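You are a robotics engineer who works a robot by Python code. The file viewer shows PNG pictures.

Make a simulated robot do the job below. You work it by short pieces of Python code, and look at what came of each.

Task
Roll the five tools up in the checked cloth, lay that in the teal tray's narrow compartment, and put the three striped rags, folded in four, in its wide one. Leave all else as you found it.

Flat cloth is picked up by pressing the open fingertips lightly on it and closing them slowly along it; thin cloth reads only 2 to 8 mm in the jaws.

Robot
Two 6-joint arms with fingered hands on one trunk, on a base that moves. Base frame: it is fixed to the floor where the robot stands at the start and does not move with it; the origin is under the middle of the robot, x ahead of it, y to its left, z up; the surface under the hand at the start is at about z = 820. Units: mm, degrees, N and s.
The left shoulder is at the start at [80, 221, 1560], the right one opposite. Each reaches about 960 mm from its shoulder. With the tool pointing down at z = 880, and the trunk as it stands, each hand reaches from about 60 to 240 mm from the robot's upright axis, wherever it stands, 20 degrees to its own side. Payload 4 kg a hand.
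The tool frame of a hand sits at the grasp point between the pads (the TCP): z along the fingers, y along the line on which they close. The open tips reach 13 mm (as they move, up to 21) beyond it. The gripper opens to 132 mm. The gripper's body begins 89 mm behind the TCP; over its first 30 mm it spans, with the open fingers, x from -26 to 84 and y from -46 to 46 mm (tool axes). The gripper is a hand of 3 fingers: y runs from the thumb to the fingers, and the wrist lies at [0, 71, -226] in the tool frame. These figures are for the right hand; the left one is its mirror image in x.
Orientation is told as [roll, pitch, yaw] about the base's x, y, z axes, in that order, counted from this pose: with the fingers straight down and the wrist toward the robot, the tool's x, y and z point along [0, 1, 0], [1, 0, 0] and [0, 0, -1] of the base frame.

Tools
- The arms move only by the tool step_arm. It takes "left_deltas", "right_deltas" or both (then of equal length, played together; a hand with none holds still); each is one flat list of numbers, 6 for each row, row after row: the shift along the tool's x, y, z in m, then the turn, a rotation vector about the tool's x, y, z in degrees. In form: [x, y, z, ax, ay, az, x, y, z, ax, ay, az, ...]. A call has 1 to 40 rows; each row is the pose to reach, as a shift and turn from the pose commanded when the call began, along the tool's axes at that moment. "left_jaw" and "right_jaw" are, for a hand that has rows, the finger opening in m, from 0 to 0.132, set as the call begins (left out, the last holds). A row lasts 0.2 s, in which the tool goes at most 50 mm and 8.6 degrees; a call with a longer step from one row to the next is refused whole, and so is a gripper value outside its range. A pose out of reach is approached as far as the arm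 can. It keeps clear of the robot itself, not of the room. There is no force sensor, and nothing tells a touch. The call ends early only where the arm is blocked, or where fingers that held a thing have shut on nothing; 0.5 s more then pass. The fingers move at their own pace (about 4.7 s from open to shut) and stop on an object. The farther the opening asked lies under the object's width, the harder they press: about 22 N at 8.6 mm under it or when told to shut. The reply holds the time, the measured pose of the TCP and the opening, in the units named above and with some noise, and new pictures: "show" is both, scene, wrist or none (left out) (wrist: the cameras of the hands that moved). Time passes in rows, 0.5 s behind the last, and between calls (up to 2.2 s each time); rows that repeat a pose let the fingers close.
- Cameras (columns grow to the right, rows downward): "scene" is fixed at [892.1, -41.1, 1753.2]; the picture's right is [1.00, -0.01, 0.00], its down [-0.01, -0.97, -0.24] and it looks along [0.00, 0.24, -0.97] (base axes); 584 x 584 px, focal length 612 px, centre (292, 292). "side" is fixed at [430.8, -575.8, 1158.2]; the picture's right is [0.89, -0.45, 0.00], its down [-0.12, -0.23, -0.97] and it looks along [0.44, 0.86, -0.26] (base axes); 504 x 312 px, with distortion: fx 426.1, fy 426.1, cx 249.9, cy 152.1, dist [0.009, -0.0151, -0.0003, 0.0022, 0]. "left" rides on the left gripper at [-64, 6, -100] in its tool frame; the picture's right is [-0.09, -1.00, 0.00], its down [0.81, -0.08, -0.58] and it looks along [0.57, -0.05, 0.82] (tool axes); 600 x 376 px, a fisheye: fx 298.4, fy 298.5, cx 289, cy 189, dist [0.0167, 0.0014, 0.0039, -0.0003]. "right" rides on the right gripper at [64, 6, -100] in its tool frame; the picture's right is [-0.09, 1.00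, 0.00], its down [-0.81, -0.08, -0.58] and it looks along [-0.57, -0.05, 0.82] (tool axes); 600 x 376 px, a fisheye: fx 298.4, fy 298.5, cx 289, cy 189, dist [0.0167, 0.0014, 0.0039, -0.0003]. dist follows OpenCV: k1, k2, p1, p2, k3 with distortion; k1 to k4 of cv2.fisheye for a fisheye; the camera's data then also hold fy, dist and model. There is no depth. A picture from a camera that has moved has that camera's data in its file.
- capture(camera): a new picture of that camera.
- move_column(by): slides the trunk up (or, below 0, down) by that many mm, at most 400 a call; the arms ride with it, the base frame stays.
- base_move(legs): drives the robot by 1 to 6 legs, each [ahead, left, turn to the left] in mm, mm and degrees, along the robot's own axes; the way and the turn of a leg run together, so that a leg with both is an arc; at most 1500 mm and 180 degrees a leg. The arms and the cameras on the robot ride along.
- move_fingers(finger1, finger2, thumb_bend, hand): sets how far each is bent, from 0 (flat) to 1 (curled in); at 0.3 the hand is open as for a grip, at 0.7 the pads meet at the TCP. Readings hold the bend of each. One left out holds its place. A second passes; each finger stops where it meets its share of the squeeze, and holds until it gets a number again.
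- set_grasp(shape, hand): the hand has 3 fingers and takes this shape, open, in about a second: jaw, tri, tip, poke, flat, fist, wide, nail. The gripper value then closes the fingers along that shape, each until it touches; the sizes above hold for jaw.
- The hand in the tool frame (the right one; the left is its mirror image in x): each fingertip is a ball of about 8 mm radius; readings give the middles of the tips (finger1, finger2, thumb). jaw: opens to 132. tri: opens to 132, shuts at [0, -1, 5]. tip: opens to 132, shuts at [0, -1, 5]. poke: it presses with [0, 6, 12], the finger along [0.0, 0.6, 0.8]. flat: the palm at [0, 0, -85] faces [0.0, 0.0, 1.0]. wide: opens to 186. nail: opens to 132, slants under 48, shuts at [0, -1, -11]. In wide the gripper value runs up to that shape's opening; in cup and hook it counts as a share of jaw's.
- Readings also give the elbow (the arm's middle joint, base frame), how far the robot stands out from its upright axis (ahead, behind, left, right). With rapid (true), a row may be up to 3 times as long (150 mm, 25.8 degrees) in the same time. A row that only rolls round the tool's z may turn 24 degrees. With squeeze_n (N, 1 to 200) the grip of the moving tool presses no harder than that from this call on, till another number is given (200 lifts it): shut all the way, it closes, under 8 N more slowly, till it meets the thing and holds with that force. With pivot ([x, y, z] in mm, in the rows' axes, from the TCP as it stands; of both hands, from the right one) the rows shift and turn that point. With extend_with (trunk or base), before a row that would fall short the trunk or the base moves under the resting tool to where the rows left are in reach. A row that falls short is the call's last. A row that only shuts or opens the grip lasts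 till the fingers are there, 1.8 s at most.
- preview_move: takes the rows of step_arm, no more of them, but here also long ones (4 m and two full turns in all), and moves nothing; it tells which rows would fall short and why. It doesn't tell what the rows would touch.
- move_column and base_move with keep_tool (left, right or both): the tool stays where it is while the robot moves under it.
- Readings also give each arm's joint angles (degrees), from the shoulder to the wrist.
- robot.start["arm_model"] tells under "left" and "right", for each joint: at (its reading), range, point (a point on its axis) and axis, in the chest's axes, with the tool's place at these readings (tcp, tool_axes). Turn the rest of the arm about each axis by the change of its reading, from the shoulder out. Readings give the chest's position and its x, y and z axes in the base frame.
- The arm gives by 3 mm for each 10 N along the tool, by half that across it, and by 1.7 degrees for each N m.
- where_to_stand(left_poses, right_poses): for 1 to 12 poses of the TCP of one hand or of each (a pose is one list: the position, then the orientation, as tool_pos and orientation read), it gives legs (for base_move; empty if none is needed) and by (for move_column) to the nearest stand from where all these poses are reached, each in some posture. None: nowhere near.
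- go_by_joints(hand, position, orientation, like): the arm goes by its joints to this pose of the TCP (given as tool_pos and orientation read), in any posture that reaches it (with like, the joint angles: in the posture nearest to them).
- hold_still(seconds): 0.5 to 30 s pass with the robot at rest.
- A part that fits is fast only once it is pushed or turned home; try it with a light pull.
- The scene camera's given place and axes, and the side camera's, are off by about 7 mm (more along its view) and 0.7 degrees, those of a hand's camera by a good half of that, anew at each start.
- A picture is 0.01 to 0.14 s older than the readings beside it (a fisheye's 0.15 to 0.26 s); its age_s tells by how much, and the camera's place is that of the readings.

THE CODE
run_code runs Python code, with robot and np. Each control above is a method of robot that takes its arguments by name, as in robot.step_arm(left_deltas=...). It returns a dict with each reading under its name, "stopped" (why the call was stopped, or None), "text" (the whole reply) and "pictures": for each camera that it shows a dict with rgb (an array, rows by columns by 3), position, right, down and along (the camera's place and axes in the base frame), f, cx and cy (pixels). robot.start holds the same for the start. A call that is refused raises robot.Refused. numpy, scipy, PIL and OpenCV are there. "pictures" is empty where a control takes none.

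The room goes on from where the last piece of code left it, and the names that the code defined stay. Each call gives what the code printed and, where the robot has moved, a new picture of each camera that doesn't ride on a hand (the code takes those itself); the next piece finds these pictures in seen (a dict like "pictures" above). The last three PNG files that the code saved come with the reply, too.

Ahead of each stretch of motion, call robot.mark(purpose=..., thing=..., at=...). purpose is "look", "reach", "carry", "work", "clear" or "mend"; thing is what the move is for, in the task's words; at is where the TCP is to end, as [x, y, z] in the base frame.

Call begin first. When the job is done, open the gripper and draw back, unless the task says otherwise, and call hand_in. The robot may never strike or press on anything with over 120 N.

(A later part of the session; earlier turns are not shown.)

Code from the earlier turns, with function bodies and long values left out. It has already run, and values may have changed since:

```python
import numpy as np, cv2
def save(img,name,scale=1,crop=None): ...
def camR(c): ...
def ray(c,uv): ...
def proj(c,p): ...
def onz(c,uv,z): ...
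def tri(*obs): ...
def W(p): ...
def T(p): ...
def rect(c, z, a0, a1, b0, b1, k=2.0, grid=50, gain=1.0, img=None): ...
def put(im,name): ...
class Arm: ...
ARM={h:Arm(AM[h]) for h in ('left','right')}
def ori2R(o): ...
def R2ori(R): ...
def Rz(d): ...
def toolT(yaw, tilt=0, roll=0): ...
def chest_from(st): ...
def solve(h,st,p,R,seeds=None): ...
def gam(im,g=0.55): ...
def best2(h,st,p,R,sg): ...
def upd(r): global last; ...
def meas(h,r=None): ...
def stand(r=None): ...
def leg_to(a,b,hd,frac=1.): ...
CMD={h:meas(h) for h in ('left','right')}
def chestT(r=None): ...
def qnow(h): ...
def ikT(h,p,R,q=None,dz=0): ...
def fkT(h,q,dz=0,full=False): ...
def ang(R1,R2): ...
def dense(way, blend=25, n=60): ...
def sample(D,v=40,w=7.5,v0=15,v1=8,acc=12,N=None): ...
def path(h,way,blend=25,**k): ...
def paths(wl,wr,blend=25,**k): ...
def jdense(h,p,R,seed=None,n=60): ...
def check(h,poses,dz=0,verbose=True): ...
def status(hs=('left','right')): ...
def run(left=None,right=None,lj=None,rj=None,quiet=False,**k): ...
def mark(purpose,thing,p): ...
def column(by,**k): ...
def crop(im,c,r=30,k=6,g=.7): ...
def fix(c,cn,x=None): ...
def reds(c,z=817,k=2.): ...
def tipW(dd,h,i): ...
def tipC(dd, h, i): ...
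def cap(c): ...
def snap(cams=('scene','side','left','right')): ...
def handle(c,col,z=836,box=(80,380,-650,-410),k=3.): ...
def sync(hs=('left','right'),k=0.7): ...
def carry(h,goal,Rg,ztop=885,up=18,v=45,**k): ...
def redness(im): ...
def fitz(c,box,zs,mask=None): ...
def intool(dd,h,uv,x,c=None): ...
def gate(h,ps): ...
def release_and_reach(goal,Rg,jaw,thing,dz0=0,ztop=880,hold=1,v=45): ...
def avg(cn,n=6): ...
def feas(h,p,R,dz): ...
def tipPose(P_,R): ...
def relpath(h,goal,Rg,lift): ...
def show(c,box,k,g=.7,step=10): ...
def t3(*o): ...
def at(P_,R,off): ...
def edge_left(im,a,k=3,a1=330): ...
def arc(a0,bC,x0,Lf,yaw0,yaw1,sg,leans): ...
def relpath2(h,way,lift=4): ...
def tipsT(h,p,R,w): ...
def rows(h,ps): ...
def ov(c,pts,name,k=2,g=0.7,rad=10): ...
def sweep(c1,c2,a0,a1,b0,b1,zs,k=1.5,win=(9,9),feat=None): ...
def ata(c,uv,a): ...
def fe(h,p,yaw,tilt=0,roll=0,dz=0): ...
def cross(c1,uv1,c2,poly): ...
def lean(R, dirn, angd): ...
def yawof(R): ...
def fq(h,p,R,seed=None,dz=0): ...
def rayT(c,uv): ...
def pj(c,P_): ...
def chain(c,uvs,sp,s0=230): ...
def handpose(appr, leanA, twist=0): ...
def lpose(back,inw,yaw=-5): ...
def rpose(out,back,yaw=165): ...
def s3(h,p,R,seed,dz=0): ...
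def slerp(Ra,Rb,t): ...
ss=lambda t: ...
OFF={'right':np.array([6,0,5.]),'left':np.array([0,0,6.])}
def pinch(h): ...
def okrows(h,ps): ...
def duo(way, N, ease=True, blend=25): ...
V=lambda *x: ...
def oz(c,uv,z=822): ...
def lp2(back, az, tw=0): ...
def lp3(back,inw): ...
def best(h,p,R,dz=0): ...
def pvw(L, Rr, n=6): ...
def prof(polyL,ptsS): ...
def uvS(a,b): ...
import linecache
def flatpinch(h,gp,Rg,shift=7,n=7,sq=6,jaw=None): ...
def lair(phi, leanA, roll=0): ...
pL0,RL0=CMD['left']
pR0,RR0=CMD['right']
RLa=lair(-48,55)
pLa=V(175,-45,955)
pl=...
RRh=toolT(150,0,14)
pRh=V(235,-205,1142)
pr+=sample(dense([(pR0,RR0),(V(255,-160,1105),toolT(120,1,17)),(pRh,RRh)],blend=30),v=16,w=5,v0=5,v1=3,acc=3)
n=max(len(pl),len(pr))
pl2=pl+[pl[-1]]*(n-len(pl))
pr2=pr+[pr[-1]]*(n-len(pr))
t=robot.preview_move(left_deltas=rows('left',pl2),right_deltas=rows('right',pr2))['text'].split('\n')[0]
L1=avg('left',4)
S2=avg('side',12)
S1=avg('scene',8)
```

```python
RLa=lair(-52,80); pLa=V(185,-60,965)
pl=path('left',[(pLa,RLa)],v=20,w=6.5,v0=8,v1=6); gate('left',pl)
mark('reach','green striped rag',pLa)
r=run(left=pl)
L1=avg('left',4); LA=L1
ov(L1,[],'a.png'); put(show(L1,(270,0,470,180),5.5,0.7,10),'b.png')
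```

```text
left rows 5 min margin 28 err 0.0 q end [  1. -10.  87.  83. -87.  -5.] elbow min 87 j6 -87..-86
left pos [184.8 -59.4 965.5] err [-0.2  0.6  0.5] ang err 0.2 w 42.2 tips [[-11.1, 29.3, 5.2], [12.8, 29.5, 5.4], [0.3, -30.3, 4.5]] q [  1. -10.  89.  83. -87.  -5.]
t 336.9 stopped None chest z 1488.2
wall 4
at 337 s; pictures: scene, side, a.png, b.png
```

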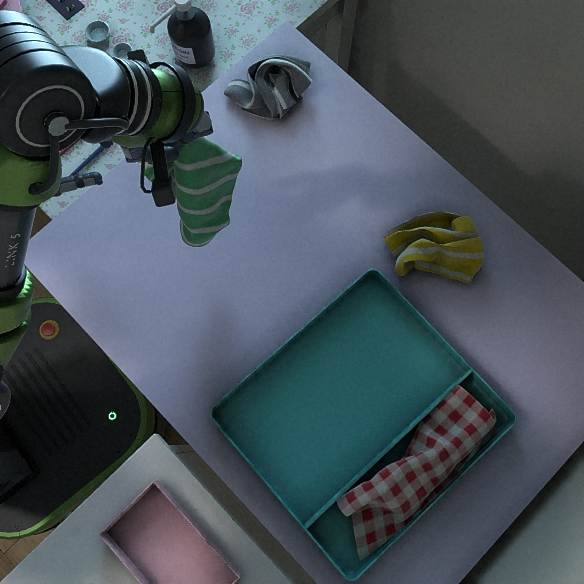

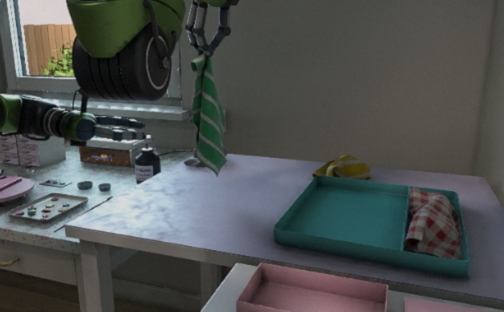

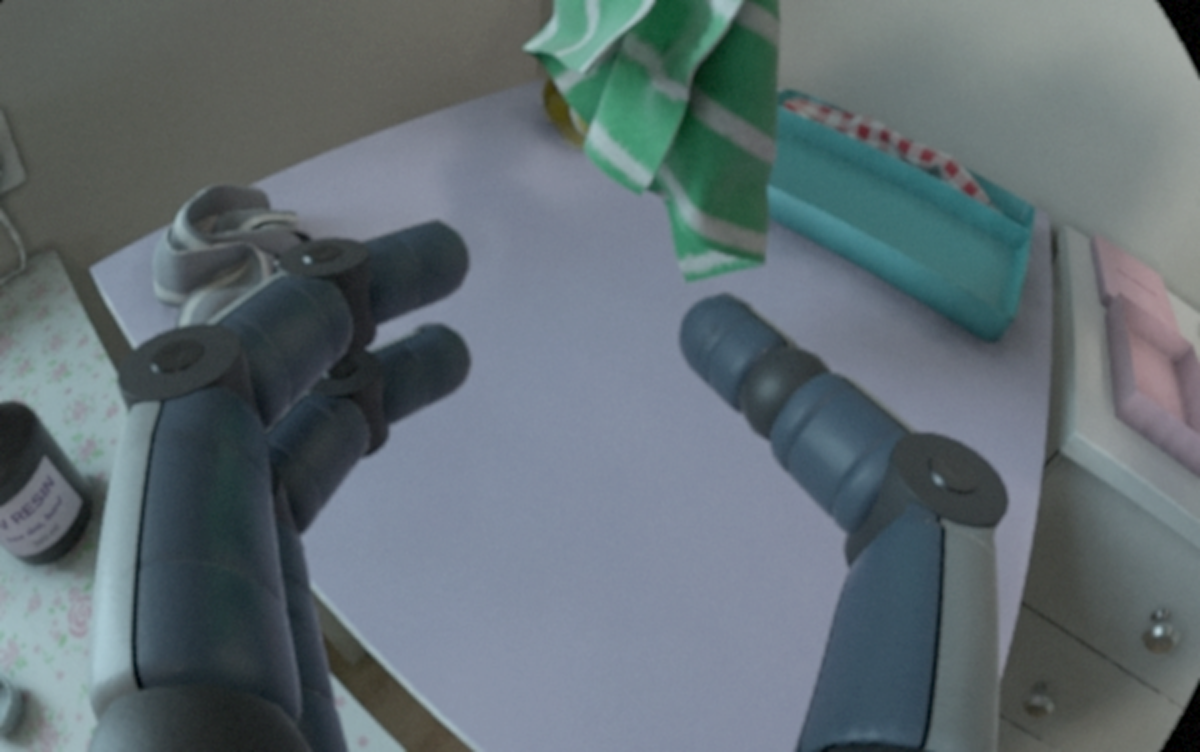

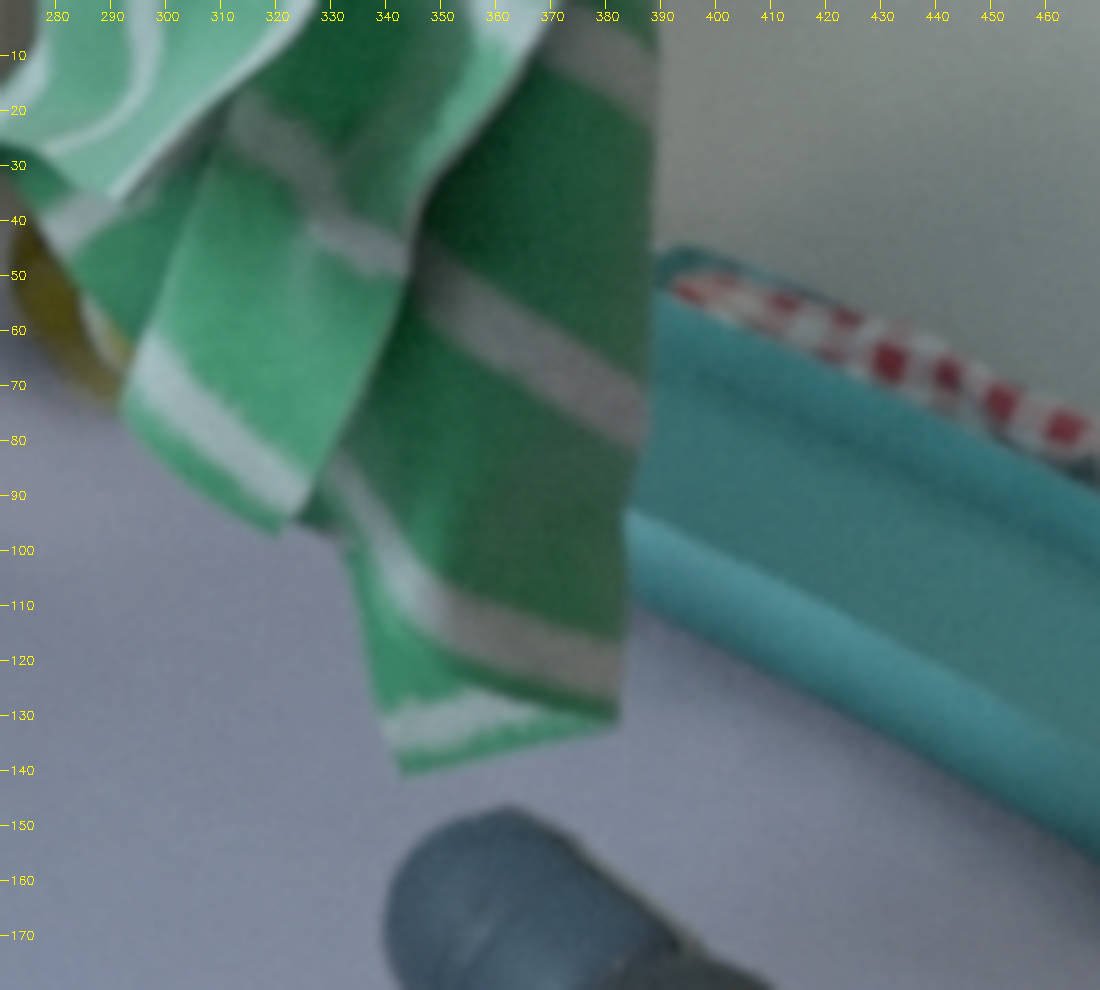

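```python
S2=avg('side',10); S1=avg('scene',6); R1=avg('right',3)
print('B',t3((LA,(321,97)),(S2,(197,150))),'C',t3((LA,(343,141)),(S2,(216,176))),t3((LA,(382,132)),(S2,(216,176))))
print('bend',t3((LA,(263,24)),(S1,(242,160))))
o,d=rayT(LA,(290,36))
pts=[o+d*s for s in range(200,340,15)]
for p in pts: print(p.round(0),np.round(pj(S2,p),0),np.round(pj(S1,p),0),np.round(pj(R1,p),0), round(np.linalg.norm(p-pinch('right'))))
put(show(LA,(250,0,370,110),9,0.9,10),'a.png'); put(show(S2,(180,95,240,165),14,0.55,5),'b.png')
```

```text
B (array([ 239.1, -174.6,  928.5]), [3.3, 3.3]) C (array([ 232.4, -220.4,  870.2]), [1.3, 1.3]) (array([ 199.8, -237.4,  885.5]), [2.9, 2.9])
bend (array([ 324.2, -199.7,  967.7]), [2.7, 2.7])
[ 250. -141.  985.] [186. 122.] [171. 159.] [312.  94.] 165
[ 259. -153.  981.] [192. 123.] [182. 162.] [297.  88.] 166
[ 268. -164.  977.] [198. 125.] [193. 164.] [281.  82.] 168
[ 277. -176.  973.] [205. 126.] [204. 167.] [266.  75.] 172
[ 285. -187.  968.] [211. 128.] [215. 170.] [250.  70.] 176
[ 294. -199.  964.] [217. 129.] [226. 173.] [235.  64.] 182
[ 303. -210.  960.] [223. 131.] [236. 176.] [221.  59.] 189
[ 311. -222.  956.] [229. 132.] [247. 178.] [206.  54.] 196
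[ 320. -233.  952.] [235. 133.] [258. 181.] [193.  49.] 205
[ 329. -245.  948.] [241. 135.] [268. 184.] [179.  45.] 214
at 337 s; pictures: a.png, b.png
```

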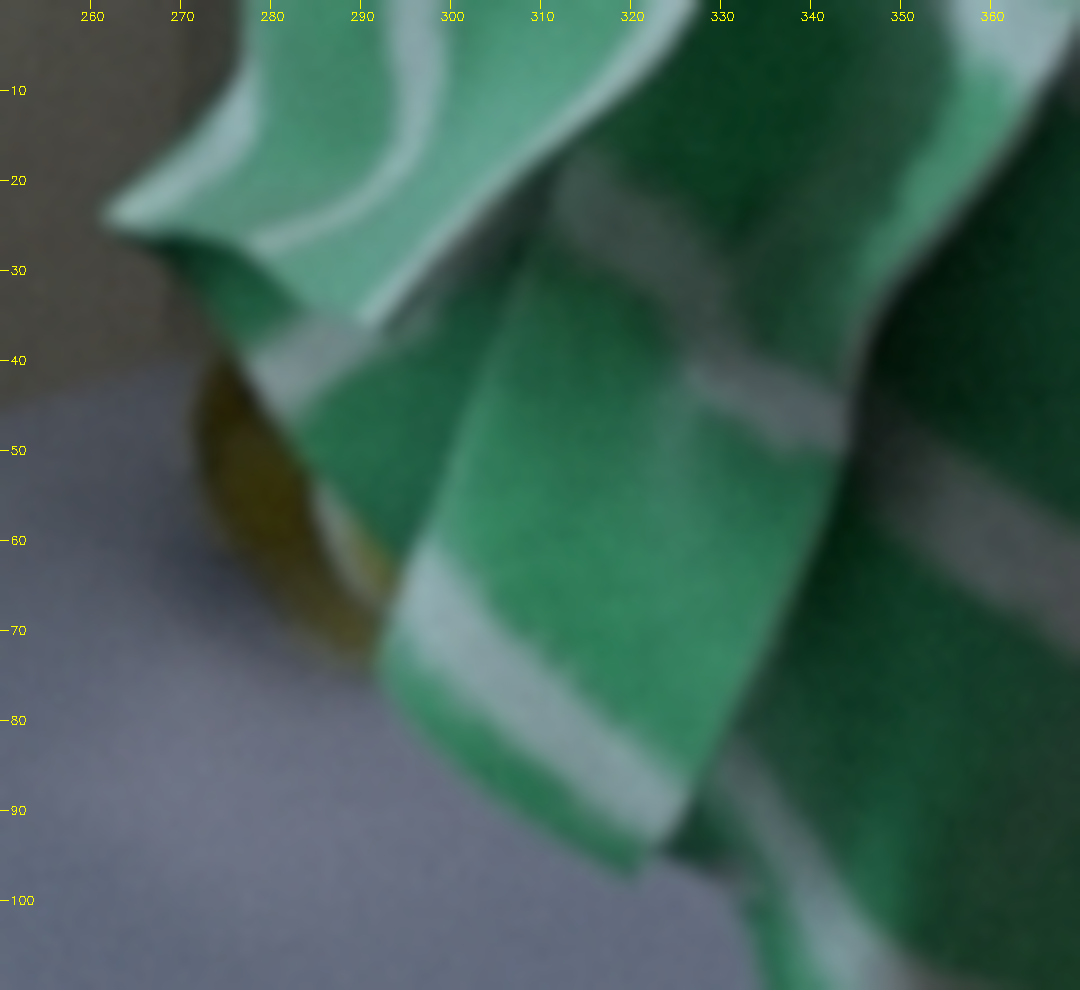

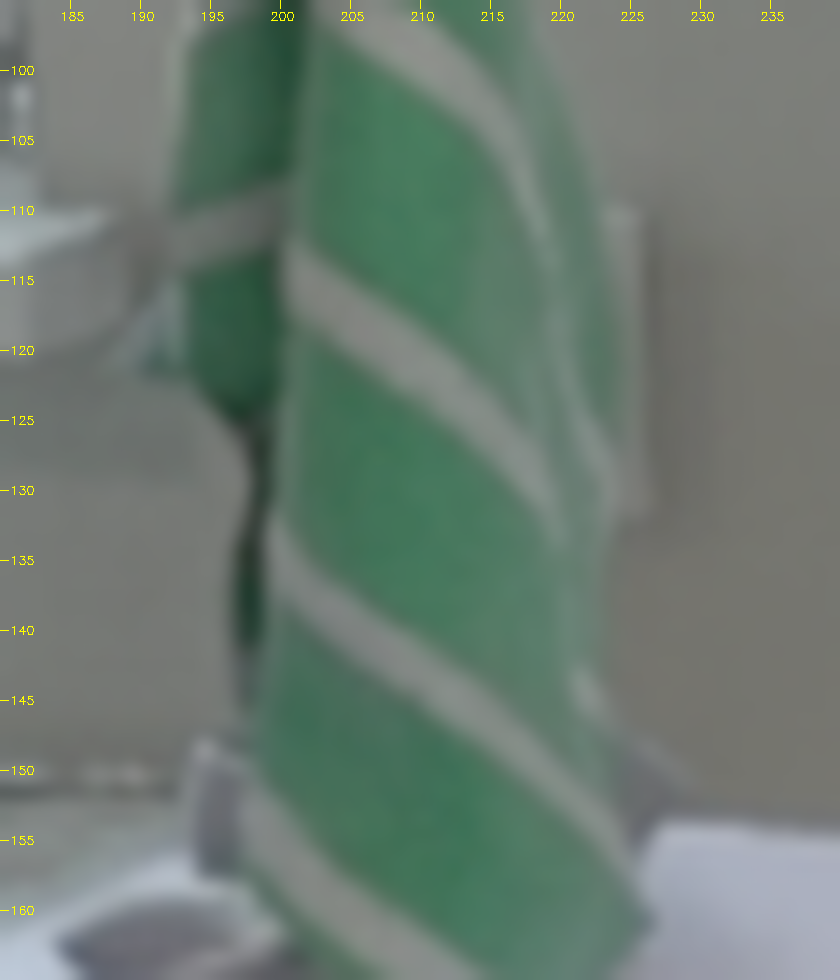

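```python
Dc,e=t3((LA,(290.5,36.5)),(S2,(187.8,121.3))); print(Dc,e)
hem=[(290.5,36.5),(300,27),(310,17),(320,8),(327,0)]
for uv in [(190,118),(191.8,115)]: print(cross(S2,uv,LA,hem))
bend=V(324,-200,968)
o,d=rayT(LA,(278,27.5))
for s in range(215,275,8):
    p=o+d*s; print(p.round(0),round(np.linalg.norm(p-Dc)),round(np.linalg.norm(p-bend)),np.round(pj(S2,p),0))
Bh=[(323,94),(335,70),(344,48),(346,35),(357,20),(369,5)]
for uv in [(197,145),(197,135),(198,126),(193,121),(192,112)]: print('Bhem',uv,cross(S2,uv,LA,Bh))
```

```text
[ 253.  -144.8  985. ] [1.4, 1.4]
(array([ 247.4, -154. ,  995.3]), 0.0)
(array([ 243.7, -160.6, 1003. ]), 0.0)
[ 267. -148.  986.] 14 79 [192. 120.]
[ 272. -154.  984.] 21 71 [195. 121.]
[ 277. -160.  982.] 28 63 [199. 122.]
[ 282. -166.  980.] 36 55 [202. 122.]
[ 287. -172.  978.] 44 48 [205. 123.]
[ 291. -178.  976.] 52 40 [208. 124.]
[ 296. -184.  974.] 60 32 [212. 124.]
[ 301. -190.  972.] 68 25 [215. 125.]
Bhem (197, 145) (array([ 237.7, -174.1,  937.2]), 0.0)
Bhem (197, 135) (array([ 232.5, -177.4,  961.2]), 0.1)
Bhem (198, 126) (array([ 231.3, -181.1,  981.8]), 0.0)
Bhem (193, 121) (array([ 224.3, -172.9,  993.5]), 0.1)
Bhem (192, 112) (array([ 216.2, -175.2, 1013.1]), 1.5)
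at 337 s; pictures: none, as the robot has not moved
```

```python
def frame(z,y):
    z=np.array(z,float); z/=np.linalg.norm(z); y=np.array(y,float); y=y-z*(y@z); y/=np.linalg.norm(y)
    return np.column_stack([np.cross(y,z),y,z])
u=V(-0.36,-0.62,0.70); v=V(0.78,-0.6,-0.15); nrm=np.cross(u,v); nrm/=np.linalg.norm(nrm)
Rg=frame(V(0.72,-0.67,-0.17),V(0.57,0.53,0.60)); print(Rg.round(2),np.linalg.det(Rg))
Pg=Dc+17*u+15*v
gp=Pg-5*Rg[:,2]+4*Rg[:,1]
pre=gp-48*Rg[:,2]
print(Pg,gp,pre,s3('left',gp,Rg,None))
pl=path('left',[(pre,Rg)],v=18,w=6.5,v0=8,v1=5); gate('left',pl)
t=robot.preview_move(left_deltas=rows('left',pl+[(gp,Rg)]))['text'].split('\n')[0]; print(t)
if t.startswith('every'):
    mark('reach','green striped rag',gp)
    r=run(left=pl,lj=32)
    L1=avg('left',3); LB=L1
    ov(L1,[Dc,Pg]+tipsT('left',gp,Rg,32),'a.png')
```

```text
[[ 0.3  0.6  0.7]
 [ 0.5  0.5 -0.7]
 [-0.8  0.6 -0.2]] 1.0
[ 258.6 -164.4  994.6] [ 257.4 -159.   997.9] [ 222.8 -126.8 1006.1] 93/53/-61/-4
left rows 7 min margin 31 err 0.0 q end [-17.  -9. 101.  53. -64.  -4.] elbow min 89 j6 -84..-64
every row is in reach
left pos [ 222.8 -126.7 1007.1] err [0. 0. 1.] ang err 0.2 w 32.6 tips [[-11.2, 23.9, 5.4], [11.9, 23.5, 5.2], [0.3, -24.8, 4.0]] q [-17.  -9. 102.  54. -64.  -4.]
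t 339.0 stopped None chest z 1488.2
wall 6
at 339 s; pictures: scene, side, a.png
```

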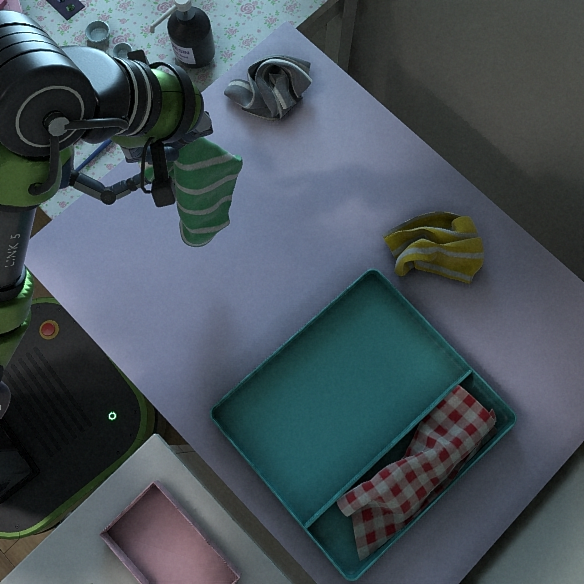

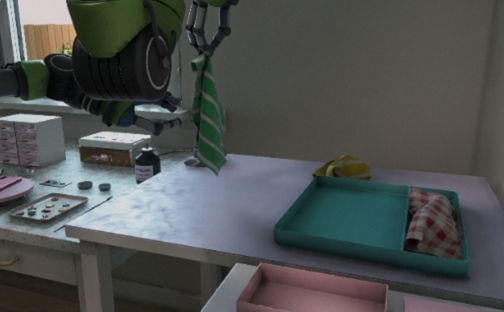

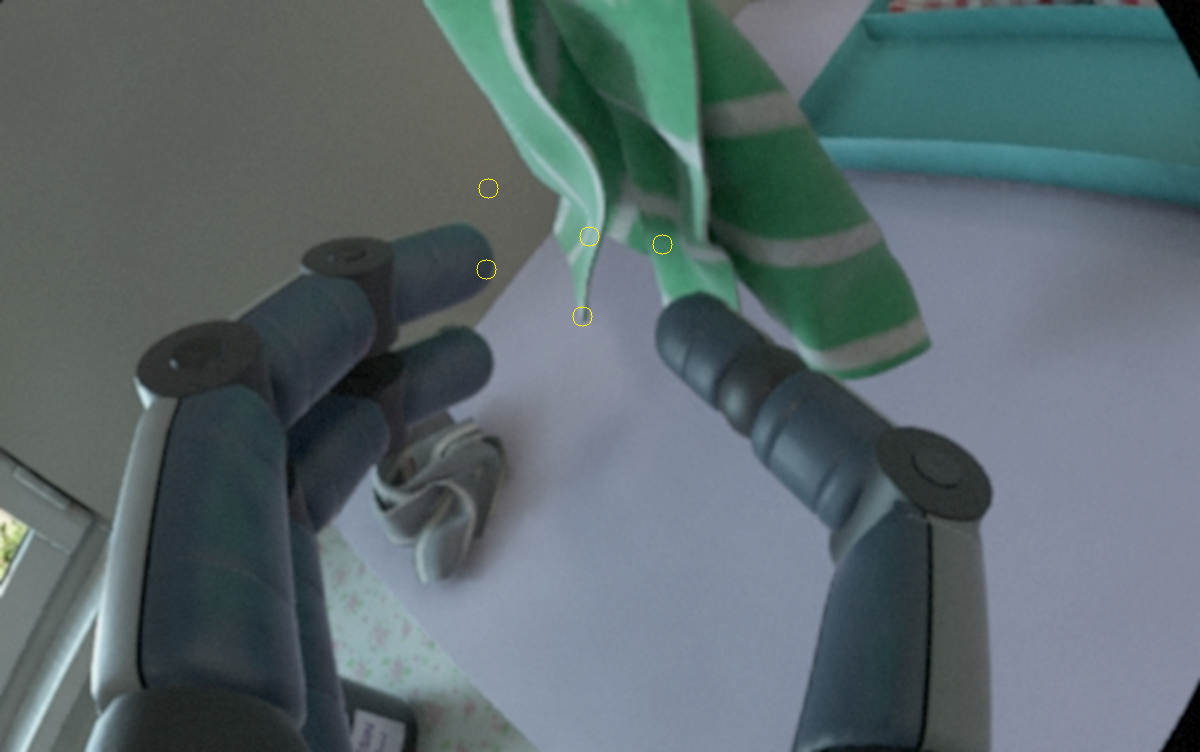

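```python
gp2=gp+3*Rg[:,2]-1*Rg[:,1]
pl=path('left',[(gp2,Rg)],v=14,v0=8,v1=4,acc=5); gate('left',pl)
r=run(left=pl,quiet=True)
r=run(left=[(gp2,Rg)]*5,lj=0,squeeze_n=10)
L1=avg('left',2); ov(L1,[],'a.png')
```

```text
left rows 6 min margin 47 err 0.0 q end [-20.  -1.  92.  53. -61.  -4.] elbow min 92 j6 -64..-61
left pos [ 259.1 -161.8  997.4] err [ 0.2 -0.3  0.6] ang err 0.2 w 0.0 tips [[-12.7, 5.8, 6.8], [11.6, 4.3, 5.8], [0.0, -6.1, 5.6]] q [-20.  -2.  93.  53. -60.  -4.]
t 344.0 stopped None chest z 1488.2
wall 9
at 344 s; pictures: scene, side, a.png
```

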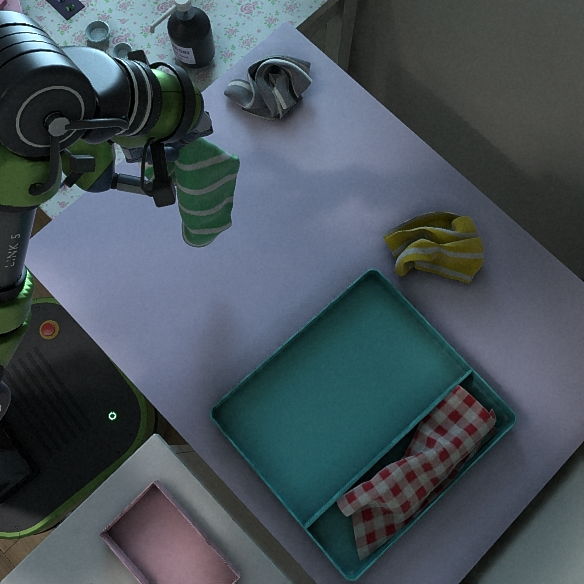

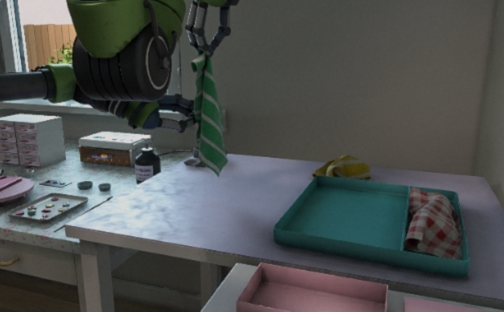

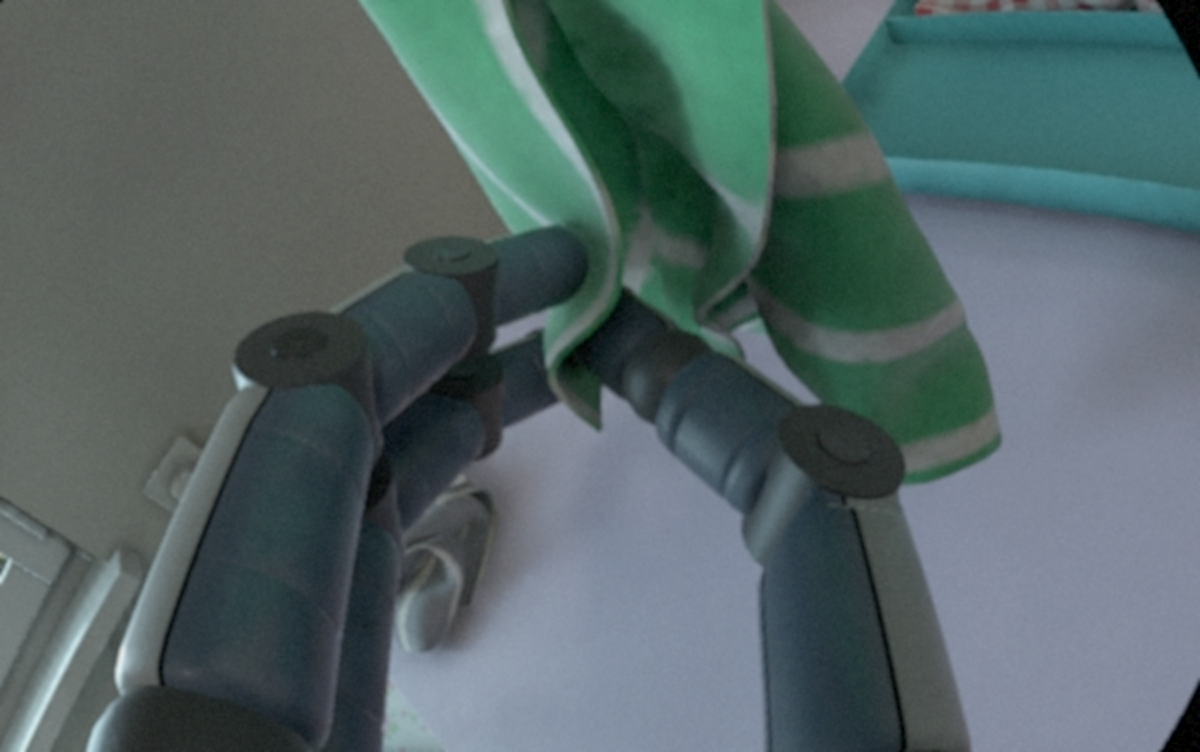

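```python
ks=[k for k in linecache.cache if k.startswith('code')]; ks.sort(key=lambda s:int(s[4:]))
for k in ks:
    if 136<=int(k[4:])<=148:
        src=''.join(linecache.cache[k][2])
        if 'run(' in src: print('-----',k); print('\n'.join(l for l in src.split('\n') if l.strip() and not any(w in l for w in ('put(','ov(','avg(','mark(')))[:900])
print(ARM['right'].rng, ARM['left'].rng)
```

```text
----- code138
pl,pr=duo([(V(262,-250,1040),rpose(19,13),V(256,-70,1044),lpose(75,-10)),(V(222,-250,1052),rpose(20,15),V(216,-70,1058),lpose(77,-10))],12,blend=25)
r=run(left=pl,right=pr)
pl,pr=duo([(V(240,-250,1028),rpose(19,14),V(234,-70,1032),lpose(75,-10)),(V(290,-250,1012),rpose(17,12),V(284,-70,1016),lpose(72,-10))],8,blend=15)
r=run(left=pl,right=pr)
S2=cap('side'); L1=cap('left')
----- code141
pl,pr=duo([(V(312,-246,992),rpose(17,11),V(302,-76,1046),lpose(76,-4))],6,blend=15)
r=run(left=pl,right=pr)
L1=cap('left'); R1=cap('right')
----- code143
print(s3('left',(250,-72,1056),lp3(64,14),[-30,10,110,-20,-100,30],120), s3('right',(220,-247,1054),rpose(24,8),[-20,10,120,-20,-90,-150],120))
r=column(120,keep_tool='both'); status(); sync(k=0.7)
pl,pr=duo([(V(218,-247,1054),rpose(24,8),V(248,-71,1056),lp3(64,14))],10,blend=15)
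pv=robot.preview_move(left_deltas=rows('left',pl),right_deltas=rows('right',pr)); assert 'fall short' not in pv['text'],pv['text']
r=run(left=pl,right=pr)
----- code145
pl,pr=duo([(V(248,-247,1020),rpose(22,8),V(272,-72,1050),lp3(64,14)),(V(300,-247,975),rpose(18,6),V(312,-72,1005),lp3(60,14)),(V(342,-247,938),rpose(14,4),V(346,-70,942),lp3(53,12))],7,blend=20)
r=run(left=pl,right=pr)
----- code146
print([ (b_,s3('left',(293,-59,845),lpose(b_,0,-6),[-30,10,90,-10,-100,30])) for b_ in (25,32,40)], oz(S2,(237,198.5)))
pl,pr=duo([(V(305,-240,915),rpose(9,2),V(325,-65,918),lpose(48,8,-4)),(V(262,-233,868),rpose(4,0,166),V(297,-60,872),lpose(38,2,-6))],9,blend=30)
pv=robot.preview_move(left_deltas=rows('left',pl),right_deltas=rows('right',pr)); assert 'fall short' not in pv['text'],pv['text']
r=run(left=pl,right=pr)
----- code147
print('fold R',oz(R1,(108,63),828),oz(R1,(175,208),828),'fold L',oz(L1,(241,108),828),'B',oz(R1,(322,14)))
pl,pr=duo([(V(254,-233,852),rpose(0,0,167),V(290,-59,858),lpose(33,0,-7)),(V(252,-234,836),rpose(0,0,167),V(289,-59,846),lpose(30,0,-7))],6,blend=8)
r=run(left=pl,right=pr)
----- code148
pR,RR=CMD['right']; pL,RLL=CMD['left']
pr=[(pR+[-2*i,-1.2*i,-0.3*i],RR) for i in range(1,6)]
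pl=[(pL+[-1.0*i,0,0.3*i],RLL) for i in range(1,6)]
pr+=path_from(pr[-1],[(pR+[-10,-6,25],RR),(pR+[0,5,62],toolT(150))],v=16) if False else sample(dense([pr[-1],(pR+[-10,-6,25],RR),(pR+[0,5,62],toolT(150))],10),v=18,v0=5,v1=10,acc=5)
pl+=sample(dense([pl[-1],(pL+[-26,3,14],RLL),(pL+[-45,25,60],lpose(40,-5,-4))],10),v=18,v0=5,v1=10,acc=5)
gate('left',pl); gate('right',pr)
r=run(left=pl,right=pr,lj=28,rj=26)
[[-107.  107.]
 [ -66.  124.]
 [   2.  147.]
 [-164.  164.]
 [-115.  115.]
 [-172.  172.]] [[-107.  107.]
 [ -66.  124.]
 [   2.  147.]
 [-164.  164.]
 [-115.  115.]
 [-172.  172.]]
at 344 s; pictures: none, as the robot has not moved
```

```python
mark('work','green striped rag',V(-35,-245,1012))
column(88)
for h in ('left','right'): CMD[h]=(CMD[h][0]+V(0,0,88),CMD[h][1])
status()
OFF['left']=V(0,0,6); OFF['right']=V(-4,0,5)
for z in (1020,1075):
  for yaw,back in ((40,0),(30,12),(20,20),(30,25),(10,30),(50,0)):
    R_=lean(toolT(yaw),135,back)
    print(z,yaw,back,s3('left',(-35,-62,z),R_,[-50,-10,120,30,-90,yaw+50]),end=' | ')
  print()
  print([s3('right',(-35,-245,z-10),toolT(y,0,ro),[-5,-30,130,-10,-60,-y]) for y,ro in ((150,0),(160,0),(160,10),(166,0))])
```

```text
left pos [ 258.6 -161.4 1084.9] err [-0.4  0.1  0.1] ang err 0.2 w 0.0 tips [[-12.7, 5.8, 6.8], [11.6, 4.3, 5.8], [0.0, -6.1, 5.6]] q [-20.  -2.  93.  53. -60.  -4.]
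right pos [ 235.4 -204.8 1229.8] err [ 0.4  0.2 -0.2] ang err 0.1 w 0.0 tips [[11.9, 1.7, 3.6], [-12.2, 7.0, 6.8], [-0.9, -4.7, 3.7]] q [ -11.   13.  125.  -14.  -98. -145.]
t 345.6 stopped None chest z 1576.5
1020 40 0 117/41/-105/93 | 1020 30 12 121/39/-101/77 | 1020 20 20 123/36/-99/63 | 1020 30 25 124/39/-88/65 | 1020 10 30 125/32/-93/49 | 1020 50 0 118/41/-99/100 | 
['130/-32/-68/-125', '131/-26/-61/-138', '131/-8/-49/-153', '131/-21/-57/-147']
1075 40 0 124/44/-112/100 | 1075 30 12 129/41/-109/83 | 1075 20 20 131/38/-107/69 | 1075 30 25 133/39/-95/71 | 1075 10 30 133/33/-101/55 | 1075 50 0 126/42/-106/107 | 
['139/-30/-76/-130', '140/-24/-69/-142', '141/-7/-58/-154', '140/-19/-66/-150']
at 346 s; pictures: scene, side
```

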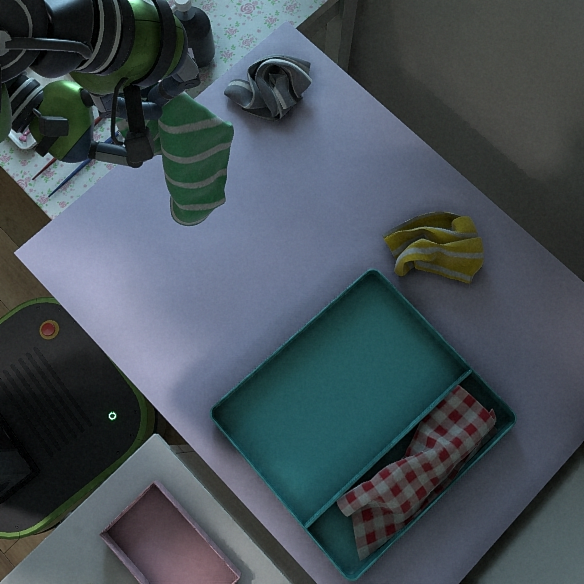

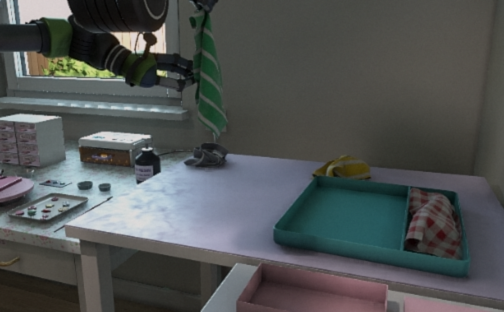

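```python
RLe=lean(toolT(20),135,22); RRe=toolT(165,0,10)
print(pinch('right'),pinch('left'))
way=[(V(170,-243,1140),toolT(160,0,14),V(180,-80,1105),slerp(CMD['left'][1],RLe,0.5)),(V(60,-246,1078),toolT(164,0,11),V(60,-63,1088),slerp(CMD['left'][1],RLe,0.9)),(V(-30,-246,1060),RRe,V(-30,-62,1072),RLe)]
pl,pr=duo(way,20,blend=50)
print([round(np.linalg.norm((a[0]+a[1]@OFF['left'])-(b[0]+b[1]@OFF['right']))) for a,b in zip(pl,pr)])
t=robot.preview_move(left_deltas=rows('left',pl),right_deltas=rows('right',pr))['text'].split('\n')[0]; print(t)
if t.startswith('every'):
    r=run(left=pl,right=pr)
    L1=avg('left',2); R1=avg('right',2); S2=avg('side',3)
    ov(L1,[],'a.png'); ov(R1,[],'b.png'); put(show(S2,(0,40,260,312),3.5,0.6,20),'c.png')
```

```text
[ 237.5 -200.6 1226.1] [ 263.3 -165.5 1083.7]
(np.float64(21.2), np.float64(4.8)) (np.float64(21.8), np.float64(1.5))
left rows 20 min margin 5 err 0.0 q end [ -37.  -22.  132.   37. -106.   67.] elbow min 94 j6 -110..-63
right rows 20 min margin 5 err 0.0 q end [  -0.  -41.  140.    1.  -58. -167.] elbow min 124 j6 -96..-58
[144, 139, 135, 133, 135, 142, 150, 160, 167, 172, 174, 177, 180, 182, 183, 184, 184, 184, 184, 184]
every row is in reach
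left pos [ -33.   -61.1 1078.9] err [-1.4 -0.7  1.3] ang err 0.1 w 0.0 tips [[-12.7, 5.8, 6.8], [11.8, 4.2, 5.5], [0.1, -5.1, 5.1]] q [ -38.  -22.  132.   37. -106.   68.]
right pos [ -32.9 -250.2 1066.5] err [-1.6  0.5  2.3] ang err 0.3 w 0.0 tips [[11.9, 1.7, 3.6], [-12.2, 7.0, 6.8], [-0.9, -4.7, 3.7]] q [   0.  -42.  141.    1.  -59. -167.]
t 351.4 stopped None chest z 1576.2
wall 14
at 353 s; pictures: scene, side, a.png, b.png, c.png
```

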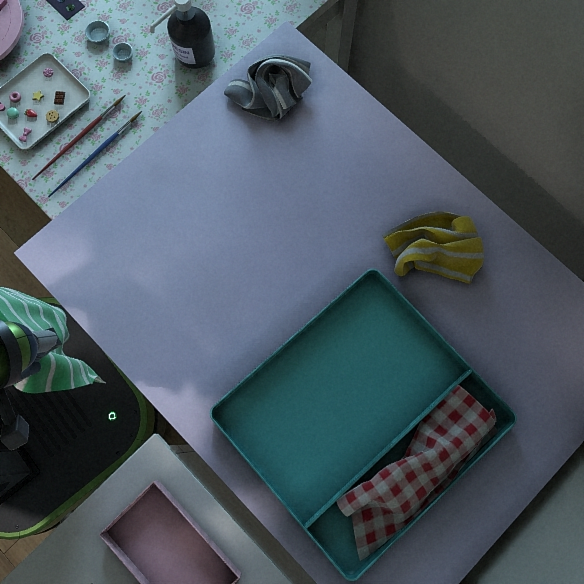

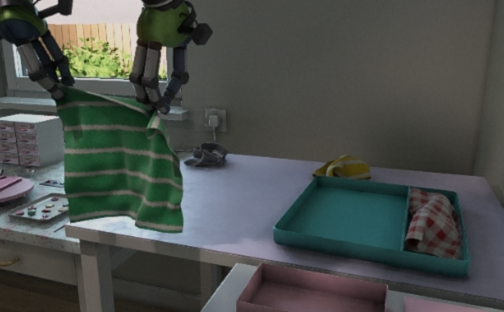

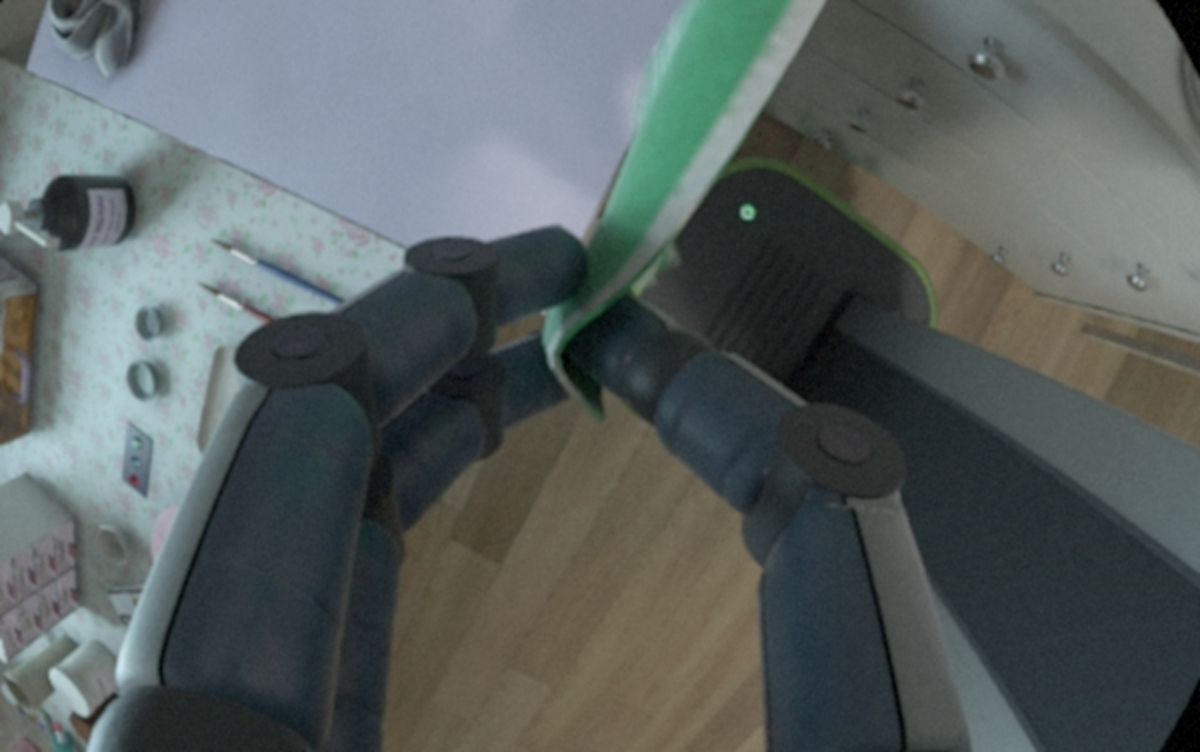

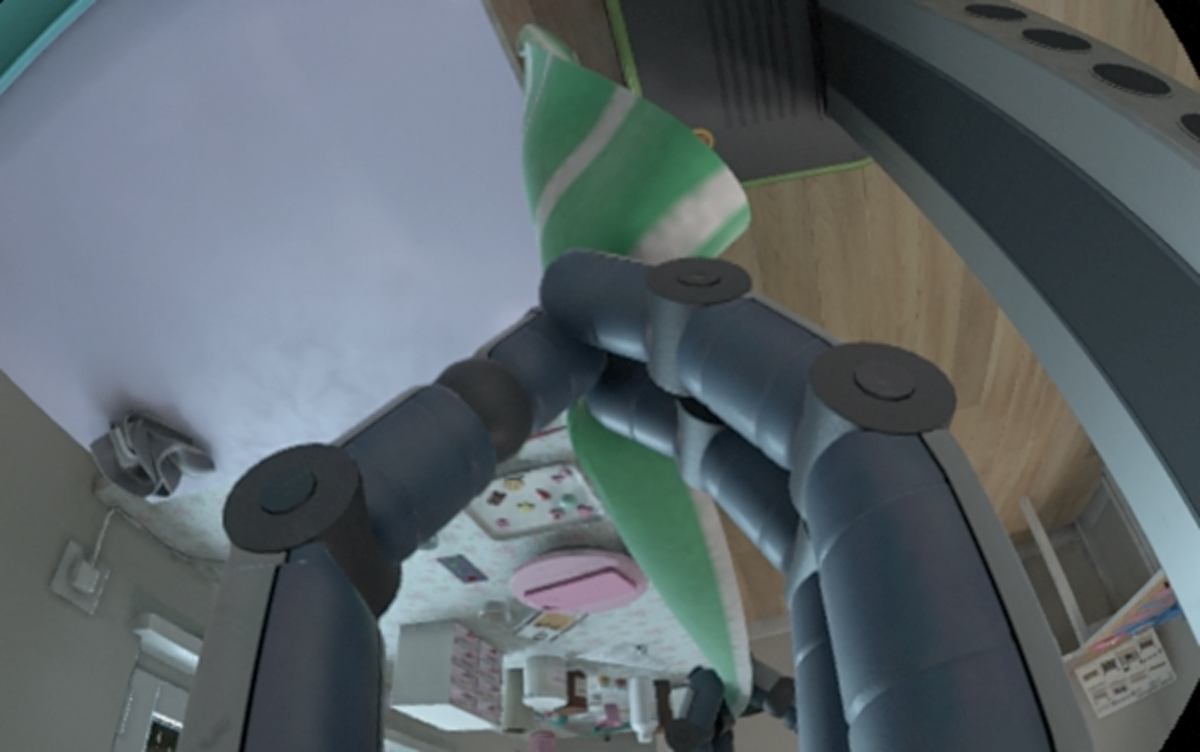

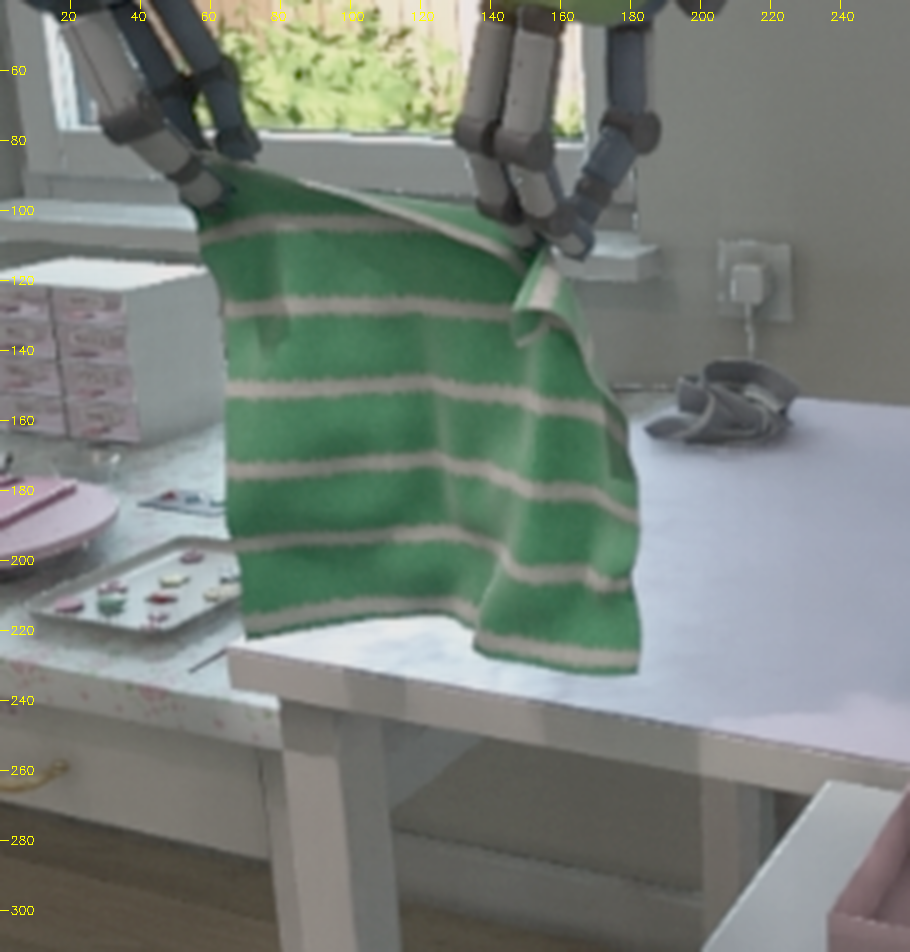

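```python
S1=avg('scene',5); S2=avg('side',6)
put(show(S1,(0,270,130,410),7,0.8,10),'a.png')
print('corner',t3((S1,(105,382)),(S2,(182,232))), t3((R1,(265,13)),(S2,(182,232))))
for uv in [(105,382),(67,318),(68,340),(60,305),(30,290)]: print(uv,oz(S1,uv,850))
print('table edge',oz(S1,(15,253),820.3),oz(S1,(120,385),820.3),oz(S1,(160,430),820.3))
print(oz(S2,(70,222),848),oz(S2,(125,216),852),oz(S2,(136,226),850))
```

```text
corner (array([ -23.9, -272.2,  857.5]), [0.7, 0.7]) (array([ -20.5, -270.4,  855.6]), [0.5, 0.5])
(105, 382) [ -25.3 -269.4  850. ]
(67, 318) [  -4.9 -158.   850. ]
(68, 340) [ -24.7 -184.6  850. ]
(60, 305) [   0.2 -135.4  850. ]
(30, 290) [-17.4 -86.2 850. ]
table edge [ -1.2  -8.2 820.3] [ -16.7 -280.1  820.3] [ -17.2 -370.8  820.3]
[-35.8 -54.6 848. ] [  12.2 -136.8  852. ] [ -14.9 -178.2  850. ]
at 353 s; pictures: a.png
```

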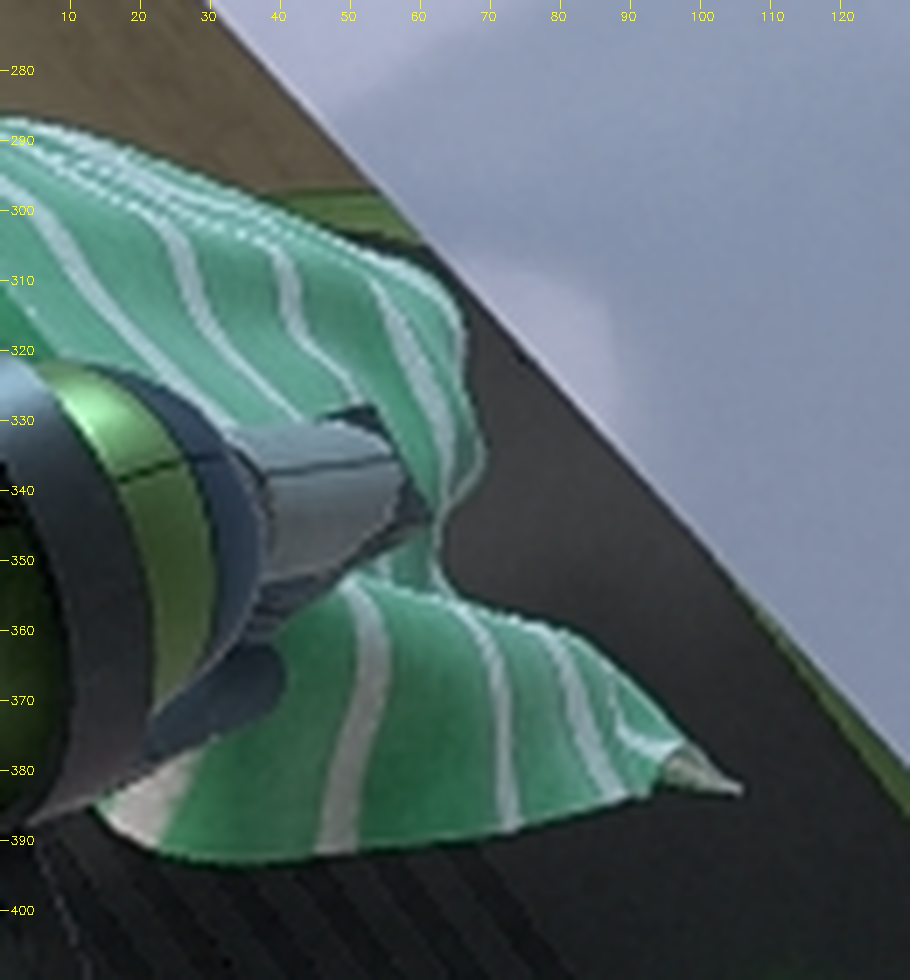

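```python
RLf=lean(toolT(6),165,38); RRf=toolT(167,0,6)
print(s3('left',(318,-62,940),RLf,[-20,10,70,10,-90,40]),s3('right',(318,-246,930),RRf,[0,10,70,0,-50,-160]))
way=[(V(-54,-246,1040),RRe,V(-56,-62,1052),RLe),(V(-54,-246,997),RRe,V(-56,-62,1008),RLe),(V(60,-246,994),RRe,V(60,-62,1005),slerp(RLe,RLf,0.3)),(V(200,-246,955),RRf,V(200,-62,966),slerp(RLe,RLf,0.7)),(V(318,-246,925),RRf,V(318,-62,936),RLf)]
pl,pr=duo(way,27,blend=18,ease=True)
print(np.array([p for p,R in pr]).round(0)[:12])
t=robot.preview_move(left_deltas=rows('left',pl),right_deltas=rows('right',pr))['text'].split('\n')[0]; print(t)
if t.startswith('every'):
    mark('work','green striped rag',V(318,-246,930))
    r=run(left=pl,right=pr)
    L1=avg('left',2); R1=avg('right',2); S2=avg('side',3); S1=avg('scene',3)
    ov(L1,[],'a.png'); ov(R1,[],'b.png'); put(show(S2,(100,90,300,240),5,0.6,20),'c.png')
```

```text
68/13/-83/24 67/-6/-44/-161
(np.float64(21.6), np.float64(1.7)) (np.float64(21.7), np.float64(0.7))
left rows 27 min margin 10 err 0.0 q end [-19.  16.  69.  13. -83.  24.] elbow min 69 j6 -105..-83
right rows 27 min margin 3 err 0.0 q end [  -5.   17.   67.   -6.  -44. -162.] elbow min 67 j6 -57..-44
[[ -37. -251. 1059.]
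 [ -44. -251. 1053.]
 [ -51. -251. 1045.]
 [ -55. -251. 1032.]
 [ -55. -251. 1018.]
 [ -48. -251. 1004.]
 [ -31. -251. 1001.]
 [ -13. -251. 1000.]
 [   6. -251. 1000.]
 [  26. -251.  999.]
 [  46. -251.  998.]
 [  68. -251.  996.]]
every row is in reach
left pos [314.3 -61.  941.3] err [-0.2  0.1  0.6] ang err 0.4 w 0.0 tips [[-12.0, 6.1, 5.7], [11.8, 4.2, 5.5], [0.1, -5.1, 5.1]] q [-20.  15.  71.  13. -84.  25.]
right pos [ 316.8 -250.3  929.9] err [-0.2  0.   0.3] ang err 0.4 w 0.0 tips [[11.9, 1.7, 3.6], [-12.2, 7.0, 6.8], [-0.9, -4.7, 3.7]] q [  -5.   15.   69.   -6.  -45. -162.]
t 359.4 stopped None chest z 1576.2
wall 19
at 360 s; pictures: scene, side, a.png, b.png, c.png
```

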